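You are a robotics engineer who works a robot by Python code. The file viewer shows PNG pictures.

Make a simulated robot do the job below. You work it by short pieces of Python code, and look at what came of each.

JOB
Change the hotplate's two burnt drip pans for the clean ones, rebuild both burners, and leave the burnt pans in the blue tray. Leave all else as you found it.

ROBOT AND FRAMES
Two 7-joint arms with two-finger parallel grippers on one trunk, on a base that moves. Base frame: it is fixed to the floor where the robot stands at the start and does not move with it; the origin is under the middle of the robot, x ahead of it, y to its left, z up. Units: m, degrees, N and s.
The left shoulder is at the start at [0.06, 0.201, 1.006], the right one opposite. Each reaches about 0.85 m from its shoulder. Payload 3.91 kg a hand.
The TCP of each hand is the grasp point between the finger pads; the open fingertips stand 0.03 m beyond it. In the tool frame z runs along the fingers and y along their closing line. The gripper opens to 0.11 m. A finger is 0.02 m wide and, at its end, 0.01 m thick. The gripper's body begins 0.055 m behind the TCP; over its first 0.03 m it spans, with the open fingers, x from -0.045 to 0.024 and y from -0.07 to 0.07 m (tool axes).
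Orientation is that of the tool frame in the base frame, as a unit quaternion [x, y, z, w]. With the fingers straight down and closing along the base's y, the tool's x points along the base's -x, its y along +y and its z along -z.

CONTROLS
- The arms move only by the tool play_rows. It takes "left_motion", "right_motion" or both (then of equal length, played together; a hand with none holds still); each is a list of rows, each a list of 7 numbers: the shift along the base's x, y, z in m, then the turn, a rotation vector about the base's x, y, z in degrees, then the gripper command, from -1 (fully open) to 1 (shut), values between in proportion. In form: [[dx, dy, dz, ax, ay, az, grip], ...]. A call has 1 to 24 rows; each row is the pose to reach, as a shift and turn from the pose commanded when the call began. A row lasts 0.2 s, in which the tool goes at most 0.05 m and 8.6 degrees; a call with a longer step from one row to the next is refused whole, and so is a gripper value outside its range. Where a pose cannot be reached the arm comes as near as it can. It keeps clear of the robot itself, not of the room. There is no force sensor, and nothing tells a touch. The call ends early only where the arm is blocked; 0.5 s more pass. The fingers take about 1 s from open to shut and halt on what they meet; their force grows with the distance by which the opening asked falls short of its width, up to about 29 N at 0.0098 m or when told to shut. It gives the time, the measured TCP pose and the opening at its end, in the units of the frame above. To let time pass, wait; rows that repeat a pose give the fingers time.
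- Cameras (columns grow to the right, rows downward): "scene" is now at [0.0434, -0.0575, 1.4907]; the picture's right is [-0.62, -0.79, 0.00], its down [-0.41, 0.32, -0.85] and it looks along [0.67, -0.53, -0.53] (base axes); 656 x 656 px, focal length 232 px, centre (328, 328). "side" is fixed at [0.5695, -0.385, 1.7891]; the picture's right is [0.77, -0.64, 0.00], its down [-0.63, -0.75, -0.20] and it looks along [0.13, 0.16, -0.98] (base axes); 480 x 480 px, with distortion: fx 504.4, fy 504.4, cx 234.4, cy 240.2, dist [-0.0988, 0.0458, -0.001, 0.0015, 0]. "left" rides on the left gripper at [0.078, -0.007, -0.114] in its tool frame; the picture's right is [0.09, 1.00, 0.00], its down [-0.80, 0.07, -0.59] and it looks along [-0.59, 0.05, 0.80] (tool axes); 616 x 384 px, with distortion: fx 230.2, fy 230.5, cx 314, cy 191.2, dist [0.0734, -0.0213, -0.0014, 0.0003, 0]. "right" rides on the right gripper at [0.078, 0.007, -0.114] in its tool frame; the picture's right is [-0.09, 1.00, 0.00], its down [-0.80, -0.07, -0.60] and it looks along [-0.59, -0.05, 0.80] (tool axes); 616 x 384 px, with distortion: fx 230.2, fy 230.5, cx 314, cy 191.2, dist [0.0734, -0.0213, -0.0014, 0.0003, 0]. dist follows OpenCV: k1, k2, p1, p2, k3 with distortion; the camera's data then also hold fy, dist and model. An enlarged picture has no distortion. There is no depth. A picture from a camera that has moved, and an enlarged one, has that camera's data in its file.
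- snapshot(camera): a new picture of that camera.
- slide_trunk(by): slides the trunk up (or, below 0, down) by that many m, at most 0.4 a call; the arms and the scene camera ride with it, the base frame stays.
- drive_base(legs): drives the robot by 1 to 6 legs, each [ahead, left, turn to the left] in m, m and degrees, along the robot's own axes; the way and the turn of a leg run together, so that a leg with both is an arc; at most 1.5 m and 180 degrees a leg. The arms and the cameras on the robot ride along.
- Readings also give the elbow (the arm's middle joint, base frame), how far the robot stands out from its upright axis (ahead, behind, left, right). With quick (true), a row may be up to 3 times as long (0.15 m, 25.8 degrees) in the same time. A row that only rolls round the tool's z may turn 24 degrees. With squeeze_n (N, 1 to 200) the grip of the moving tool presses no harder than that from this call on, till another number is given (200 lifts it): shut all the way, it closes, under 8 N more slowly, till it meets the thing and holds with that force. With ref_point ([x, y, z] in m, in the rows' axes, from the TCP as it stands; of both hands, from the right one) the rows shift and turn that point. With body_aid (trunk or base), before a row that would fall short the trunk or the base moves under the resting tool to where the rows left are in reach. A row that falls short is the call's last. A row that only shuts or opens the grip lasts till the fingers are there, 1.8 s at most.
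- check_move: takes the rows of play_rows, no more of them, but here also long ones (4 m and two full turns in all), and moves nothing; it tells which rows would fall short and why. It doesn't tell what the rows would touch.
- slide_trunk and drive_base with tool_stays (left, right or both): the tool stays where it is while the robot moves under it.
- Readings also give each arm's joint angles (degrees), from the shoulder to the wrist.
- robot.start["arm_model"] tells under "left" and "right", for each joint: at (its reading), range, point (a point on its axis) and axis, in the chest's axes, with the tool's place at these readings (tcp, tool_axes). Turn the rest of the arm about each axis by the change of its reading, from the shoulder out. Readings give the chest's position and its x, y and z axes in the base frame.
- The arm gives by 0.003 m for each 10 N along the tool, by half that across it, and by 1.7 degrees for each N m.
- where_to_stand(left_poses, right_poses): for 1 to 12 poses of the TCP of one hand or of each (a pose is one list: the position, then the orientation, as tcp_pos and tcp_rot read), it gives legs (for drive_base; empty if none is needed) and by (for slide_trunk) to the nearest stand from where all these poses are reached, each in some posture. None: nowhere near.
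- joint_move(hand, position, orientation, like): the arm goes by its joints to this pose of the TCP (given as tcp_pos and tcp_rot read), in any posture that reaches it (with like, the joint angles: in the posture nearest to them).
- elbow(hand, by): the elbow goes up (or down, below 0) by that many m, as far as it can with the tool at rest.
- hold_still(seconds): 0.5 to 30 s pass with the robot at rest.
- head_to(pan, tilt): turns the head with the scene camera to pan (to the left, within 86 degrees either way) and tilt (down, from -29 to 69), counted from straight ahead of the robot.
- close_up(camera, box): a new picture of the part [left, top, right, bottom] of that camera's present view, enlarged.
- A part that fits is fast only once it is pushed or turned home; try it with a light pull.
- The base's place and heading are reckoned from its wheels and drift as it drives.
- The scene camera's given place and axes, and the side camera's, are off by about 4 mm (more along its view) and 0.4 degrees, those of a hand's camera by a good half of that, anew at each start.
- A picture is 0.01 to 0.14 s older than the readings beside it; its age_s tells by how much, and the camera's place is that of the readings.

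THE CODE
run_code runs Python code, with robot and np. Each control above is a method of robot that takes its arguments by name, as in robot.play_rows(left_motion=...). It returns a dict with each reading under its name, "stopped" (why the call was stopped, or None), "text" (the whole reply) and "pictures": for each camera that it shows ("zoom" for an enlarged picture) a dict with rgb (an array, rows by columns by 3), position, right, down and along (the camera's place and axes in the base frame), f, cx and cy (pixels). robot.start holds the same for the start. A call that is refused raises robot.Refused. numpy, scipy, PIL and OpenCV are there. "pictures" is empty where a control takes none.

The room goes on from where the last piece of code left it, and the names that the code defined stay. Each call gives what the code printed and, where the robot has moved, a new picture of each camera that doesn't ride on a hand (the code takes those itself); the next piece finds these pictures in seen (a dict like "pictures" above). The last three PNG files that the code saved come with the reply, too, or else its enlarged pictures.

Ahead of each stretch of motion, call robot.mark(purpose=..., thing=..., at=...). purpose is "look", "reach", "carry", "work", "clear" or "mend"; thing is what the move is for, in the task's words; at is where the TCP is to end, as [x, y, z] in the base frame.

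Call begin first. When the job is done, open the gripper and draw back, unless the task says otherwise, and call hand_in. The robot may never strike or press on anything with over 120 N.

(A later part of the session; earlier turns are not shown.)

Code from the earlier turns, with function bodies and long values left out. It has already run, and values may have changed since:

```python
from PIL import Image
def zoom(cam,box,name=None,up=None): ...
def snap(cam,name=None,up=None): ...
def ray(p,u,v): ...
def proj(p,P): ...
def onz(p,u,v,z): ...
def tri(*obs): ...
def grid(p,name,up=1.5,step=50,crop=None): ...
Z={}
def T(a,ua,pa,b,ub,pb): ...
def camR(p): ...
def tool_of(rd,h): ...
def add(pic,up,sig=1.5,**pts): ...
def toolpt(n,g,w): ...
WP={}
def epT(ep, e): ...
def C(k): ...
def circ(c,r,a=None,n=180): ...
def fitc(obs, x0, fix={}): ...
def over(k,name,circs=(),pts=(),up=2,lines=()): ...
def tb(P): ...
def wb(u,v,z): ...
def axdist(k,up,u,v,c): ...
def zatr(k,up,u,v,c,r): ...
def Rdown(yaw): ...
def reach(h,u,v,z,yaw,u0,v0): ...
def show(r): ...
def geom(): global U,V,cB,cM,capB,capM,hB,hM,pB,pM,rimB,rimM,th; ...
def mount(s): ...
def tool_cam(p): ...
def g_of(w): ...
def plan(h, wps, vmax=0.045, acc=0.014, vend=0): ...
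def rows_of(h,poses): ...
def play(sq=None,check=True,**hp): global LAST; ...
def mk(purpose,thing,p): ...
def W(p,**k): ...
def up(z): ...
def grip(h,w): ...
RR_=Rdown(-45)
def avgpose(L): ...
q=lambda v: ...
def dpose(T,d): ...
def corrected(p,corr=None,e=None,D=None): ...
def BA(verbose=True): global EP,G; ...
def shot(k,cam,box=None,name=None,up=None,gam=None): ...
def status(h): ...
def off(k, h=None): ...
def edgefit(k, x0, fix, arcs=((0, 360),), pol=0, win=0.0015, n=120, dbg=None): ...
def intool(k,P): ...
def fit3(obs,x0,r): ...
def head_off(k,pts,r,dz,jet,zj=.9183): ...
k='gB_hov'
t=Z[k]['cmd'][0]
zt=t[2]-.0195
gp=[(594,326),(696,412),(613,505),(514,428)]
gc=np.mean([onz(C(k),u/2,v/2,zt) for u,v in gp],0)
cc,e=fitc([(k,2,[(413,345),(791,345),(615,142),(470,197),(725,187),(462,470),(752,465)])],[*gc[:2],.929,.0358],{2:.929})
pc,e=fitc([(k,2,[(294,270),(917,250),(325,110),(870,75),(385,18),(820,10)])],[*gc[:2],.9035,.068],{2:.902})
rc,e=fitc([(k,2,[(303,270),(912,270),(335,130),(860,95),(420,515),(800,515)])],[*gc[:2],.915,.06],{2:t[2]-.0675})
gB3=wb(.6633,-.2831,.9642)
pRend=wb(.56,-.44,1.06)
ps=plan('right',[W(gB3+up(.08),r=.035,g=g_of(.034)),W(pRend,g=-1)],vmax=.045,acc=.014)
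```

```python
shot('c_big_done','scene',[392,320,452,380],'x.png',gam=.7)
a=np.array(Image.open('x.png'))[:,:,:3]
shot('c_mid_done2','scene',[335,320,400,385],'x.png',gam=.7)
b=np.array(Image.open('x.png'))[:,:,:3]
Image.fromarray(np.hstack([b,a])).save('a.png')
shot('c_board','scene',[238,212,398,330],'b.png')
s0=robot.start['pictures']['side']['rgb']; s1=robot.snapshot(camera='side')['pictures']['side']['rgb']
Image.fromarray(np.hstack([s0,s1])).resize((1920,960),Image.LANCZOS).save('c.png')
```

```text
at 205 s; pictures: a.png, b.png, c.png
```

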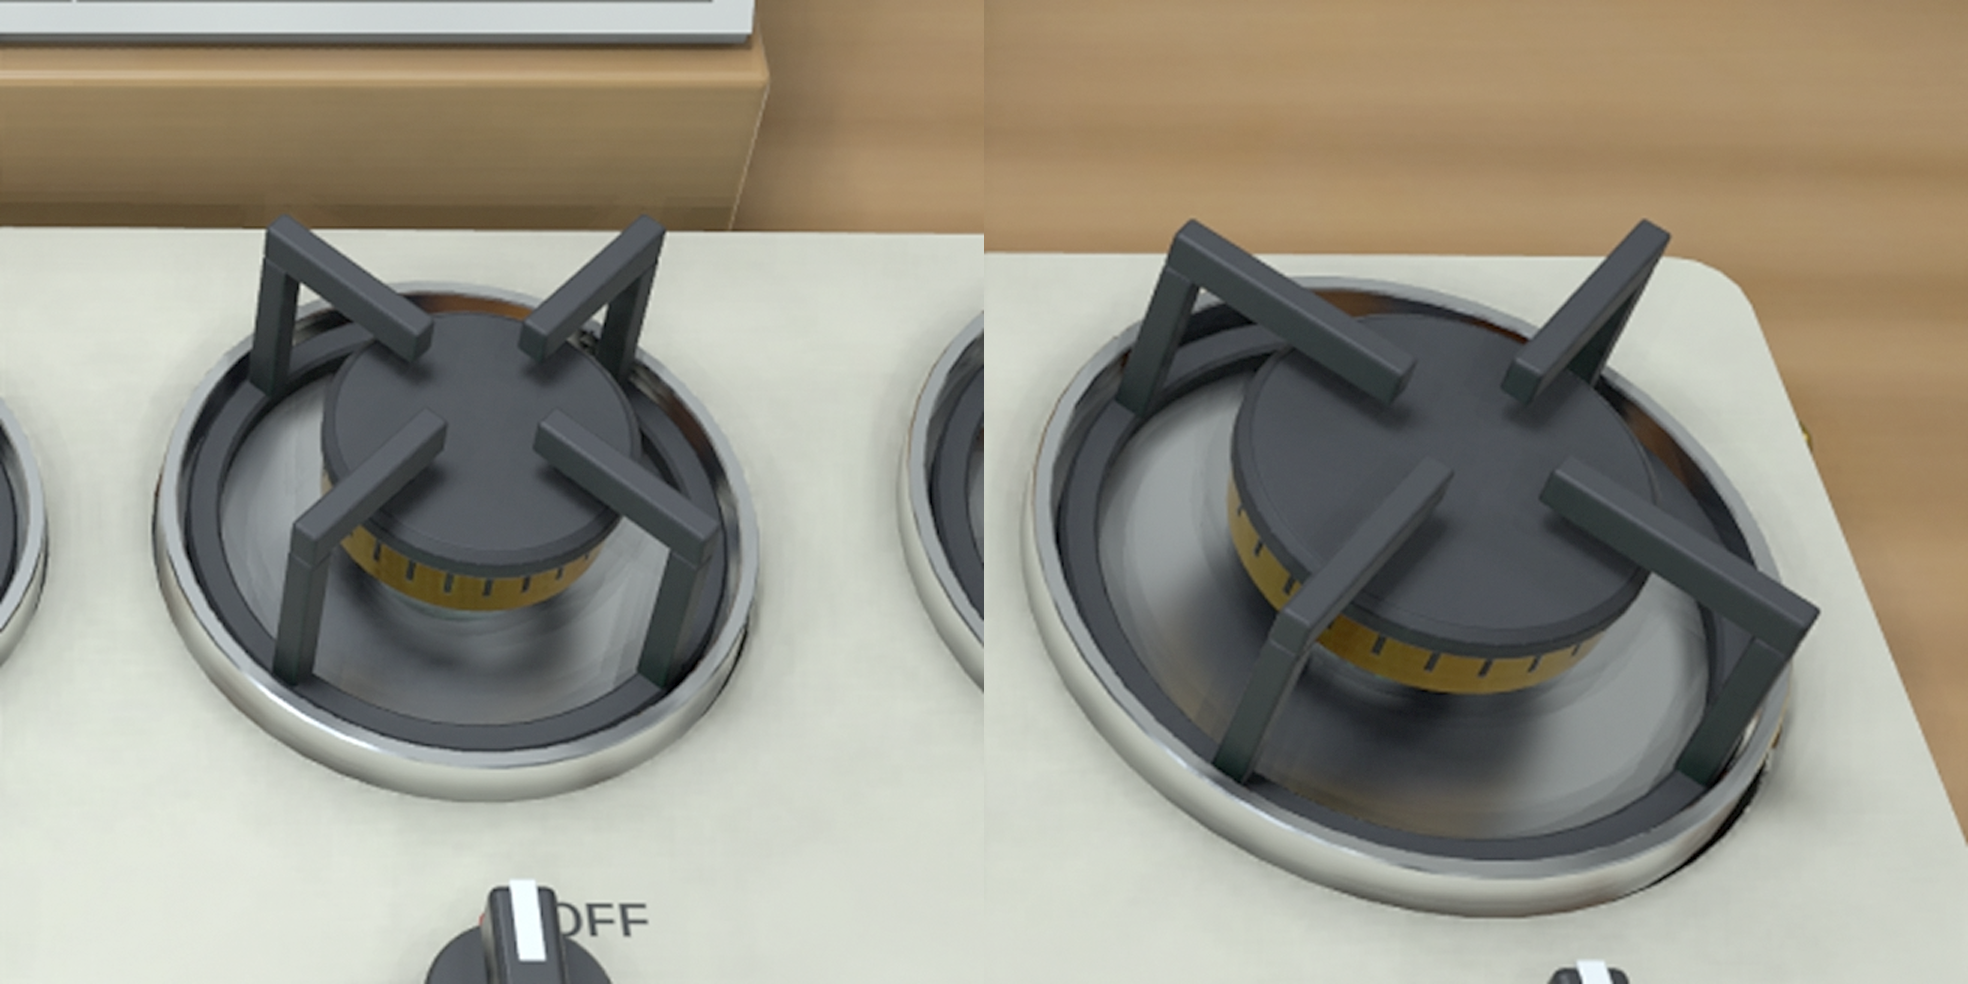

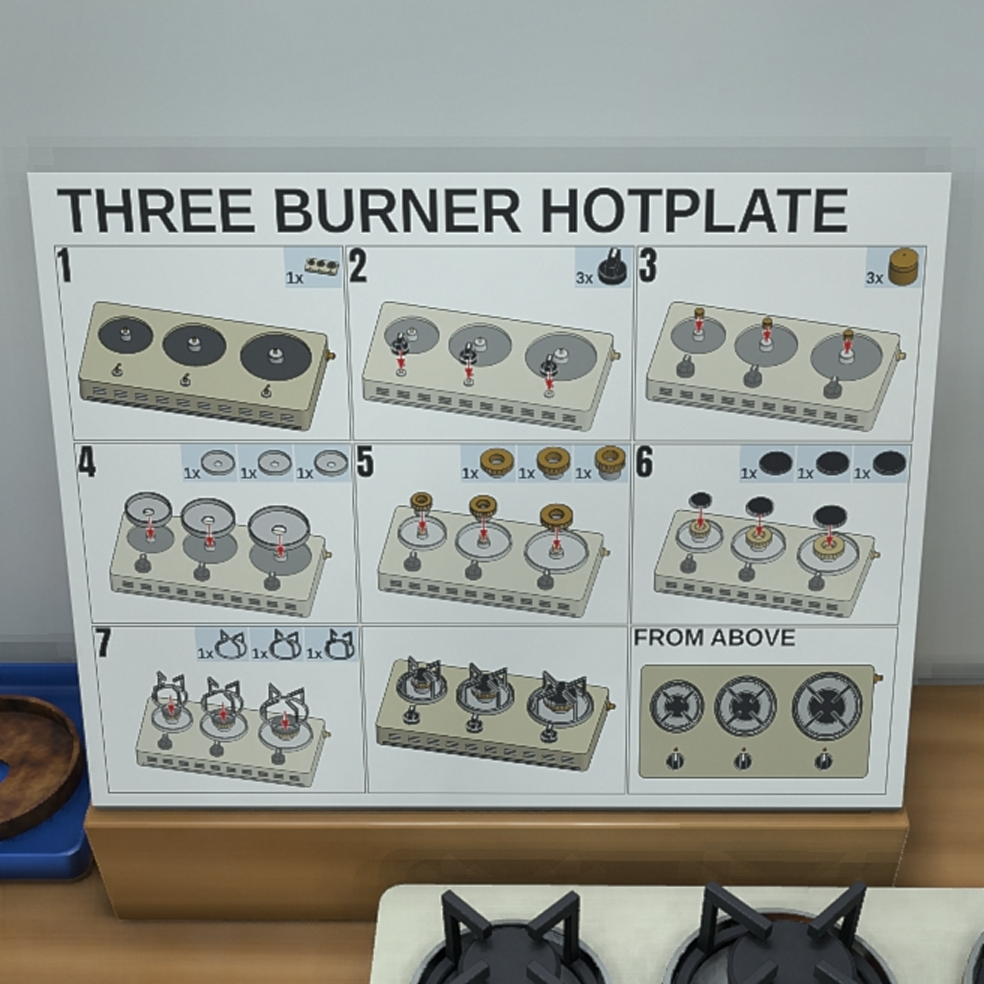

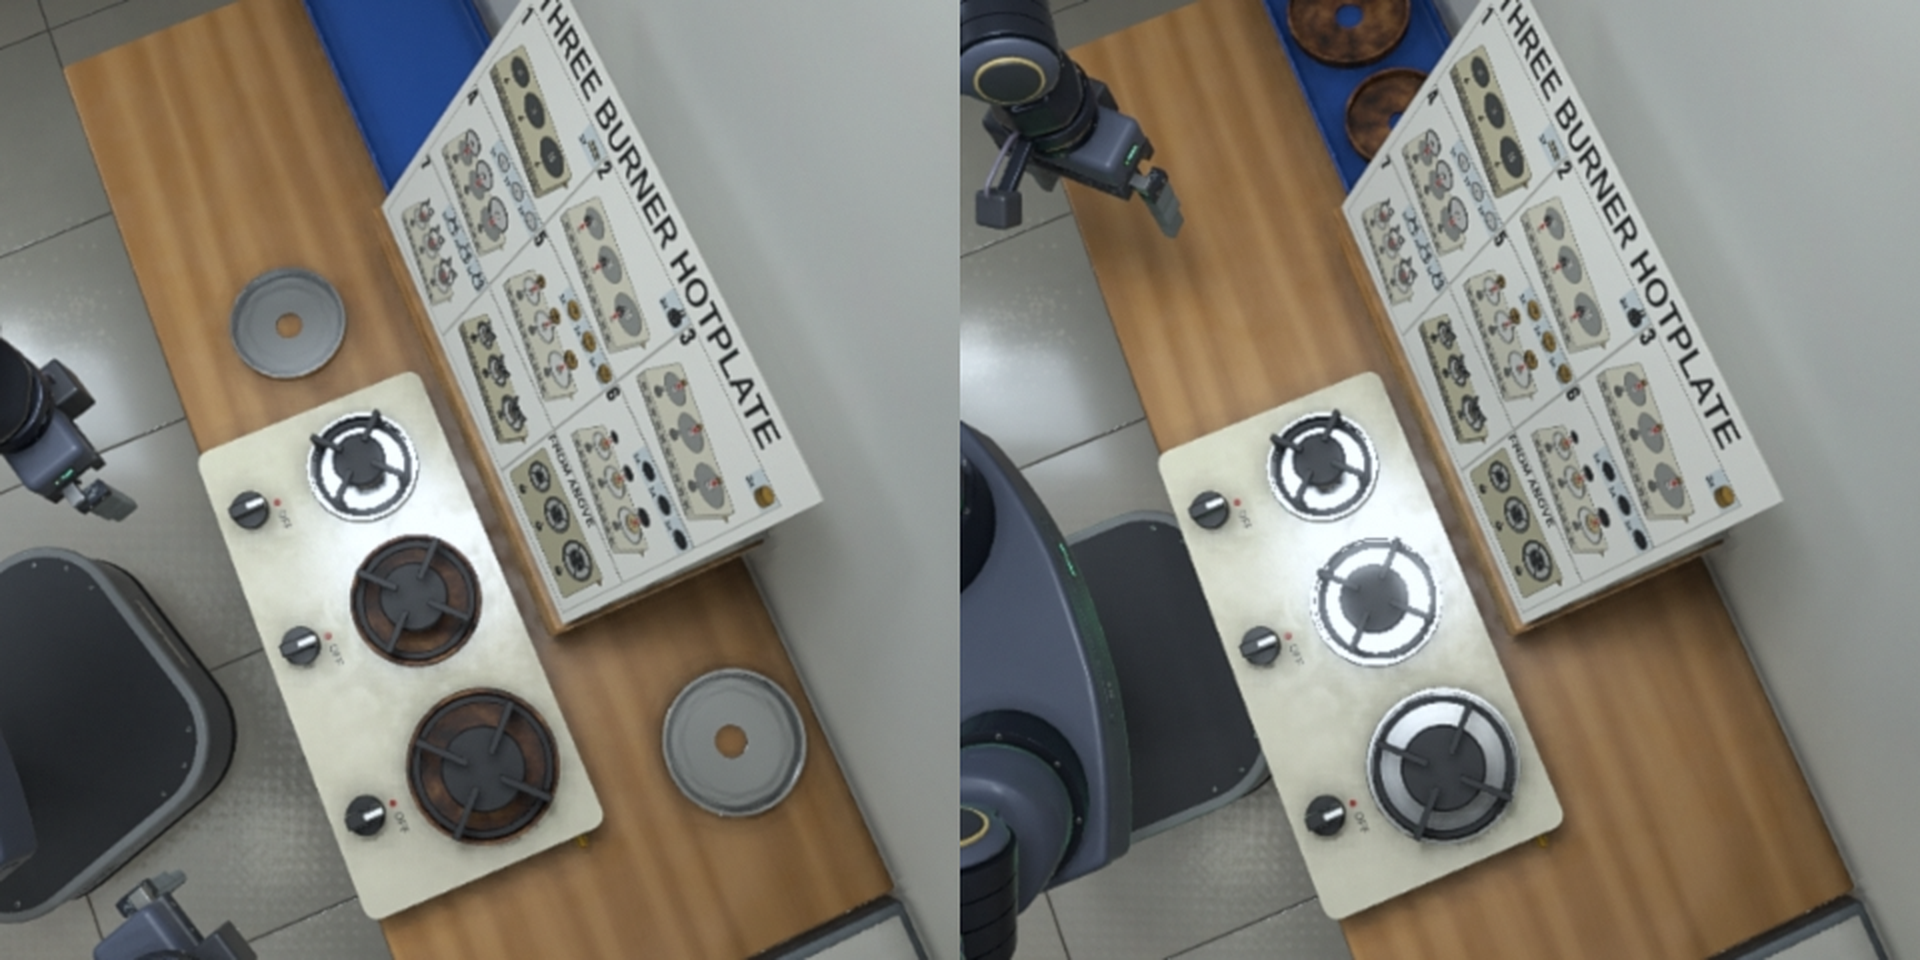

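```python
def tri2(k1,p1,u1,k2,p2,u2):
    A=np.zeros((3,3)); b=np.zeros(3)
    for k,p,u in((k1,p1,u1),(k2,p2,u2)):
        o,d=ray(C(k),p[0]/u,p[1]/u); d=d/np.linalg.norm(d); M=np.eye(3)-np.outer(d,d); A+=M; b+=M@o
    return np.linalg.solve(A,b)
for n,a,b in[('B',(201,228),(638,146)),('C',(675,228),(856,660)),('D',(826,620),(357,887)),('A',(313,618),(148,362))]:
    print('big',n,tb(tri2('c_big_done',a,1.5,'s_big_done',b,2)),tb(WP['gB'+n+'o']))
for n,a,b in[('B',(277,223),(611,105)),('C',(655,223),(814,582)),('D',(708,533),(331,787)),('A',(304,535),(136,306))]:
    print('mid',n,tb(tri2('c_mid_done2',a,1.5,'s_mid_done',b,2)),tb(WP['gM'+n+'o']))
```

```text
big B [ 0.6825 -0.2197  0.9479] [ 0.6831 -0.2199  0.9472]
big C [ 0.6831 -0.304   0.9476] [ 0.6827 -0.3037  0.9475]
big D [ 0.5994 -0.3048  0.9466] [ 0.5989 -0.3036  0.9475]
big A [ 0.599  -0.2204  0.9475] [ 0.5995 -0.2196  0.9472]
mid B [ 0.6791 -0.0707  0.9475] [ 0.6779 -0.0706  0.9473]
mid C [ 0.6799 -0.1437  0.9469] [ 0.6781 -0.1432  0.947 ]
mid D [ 0.6072 -0.1436  0.9466] [ 0.6055 -0.1432  0.9471]
mid A [ 0.6065 -0.071   0.9467] [ 0.605  -0.0704  0.9474]
at 205 s; pictures: none, as the robot has not moved
```

Request:
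hand_in()

```text
Handed in.
```

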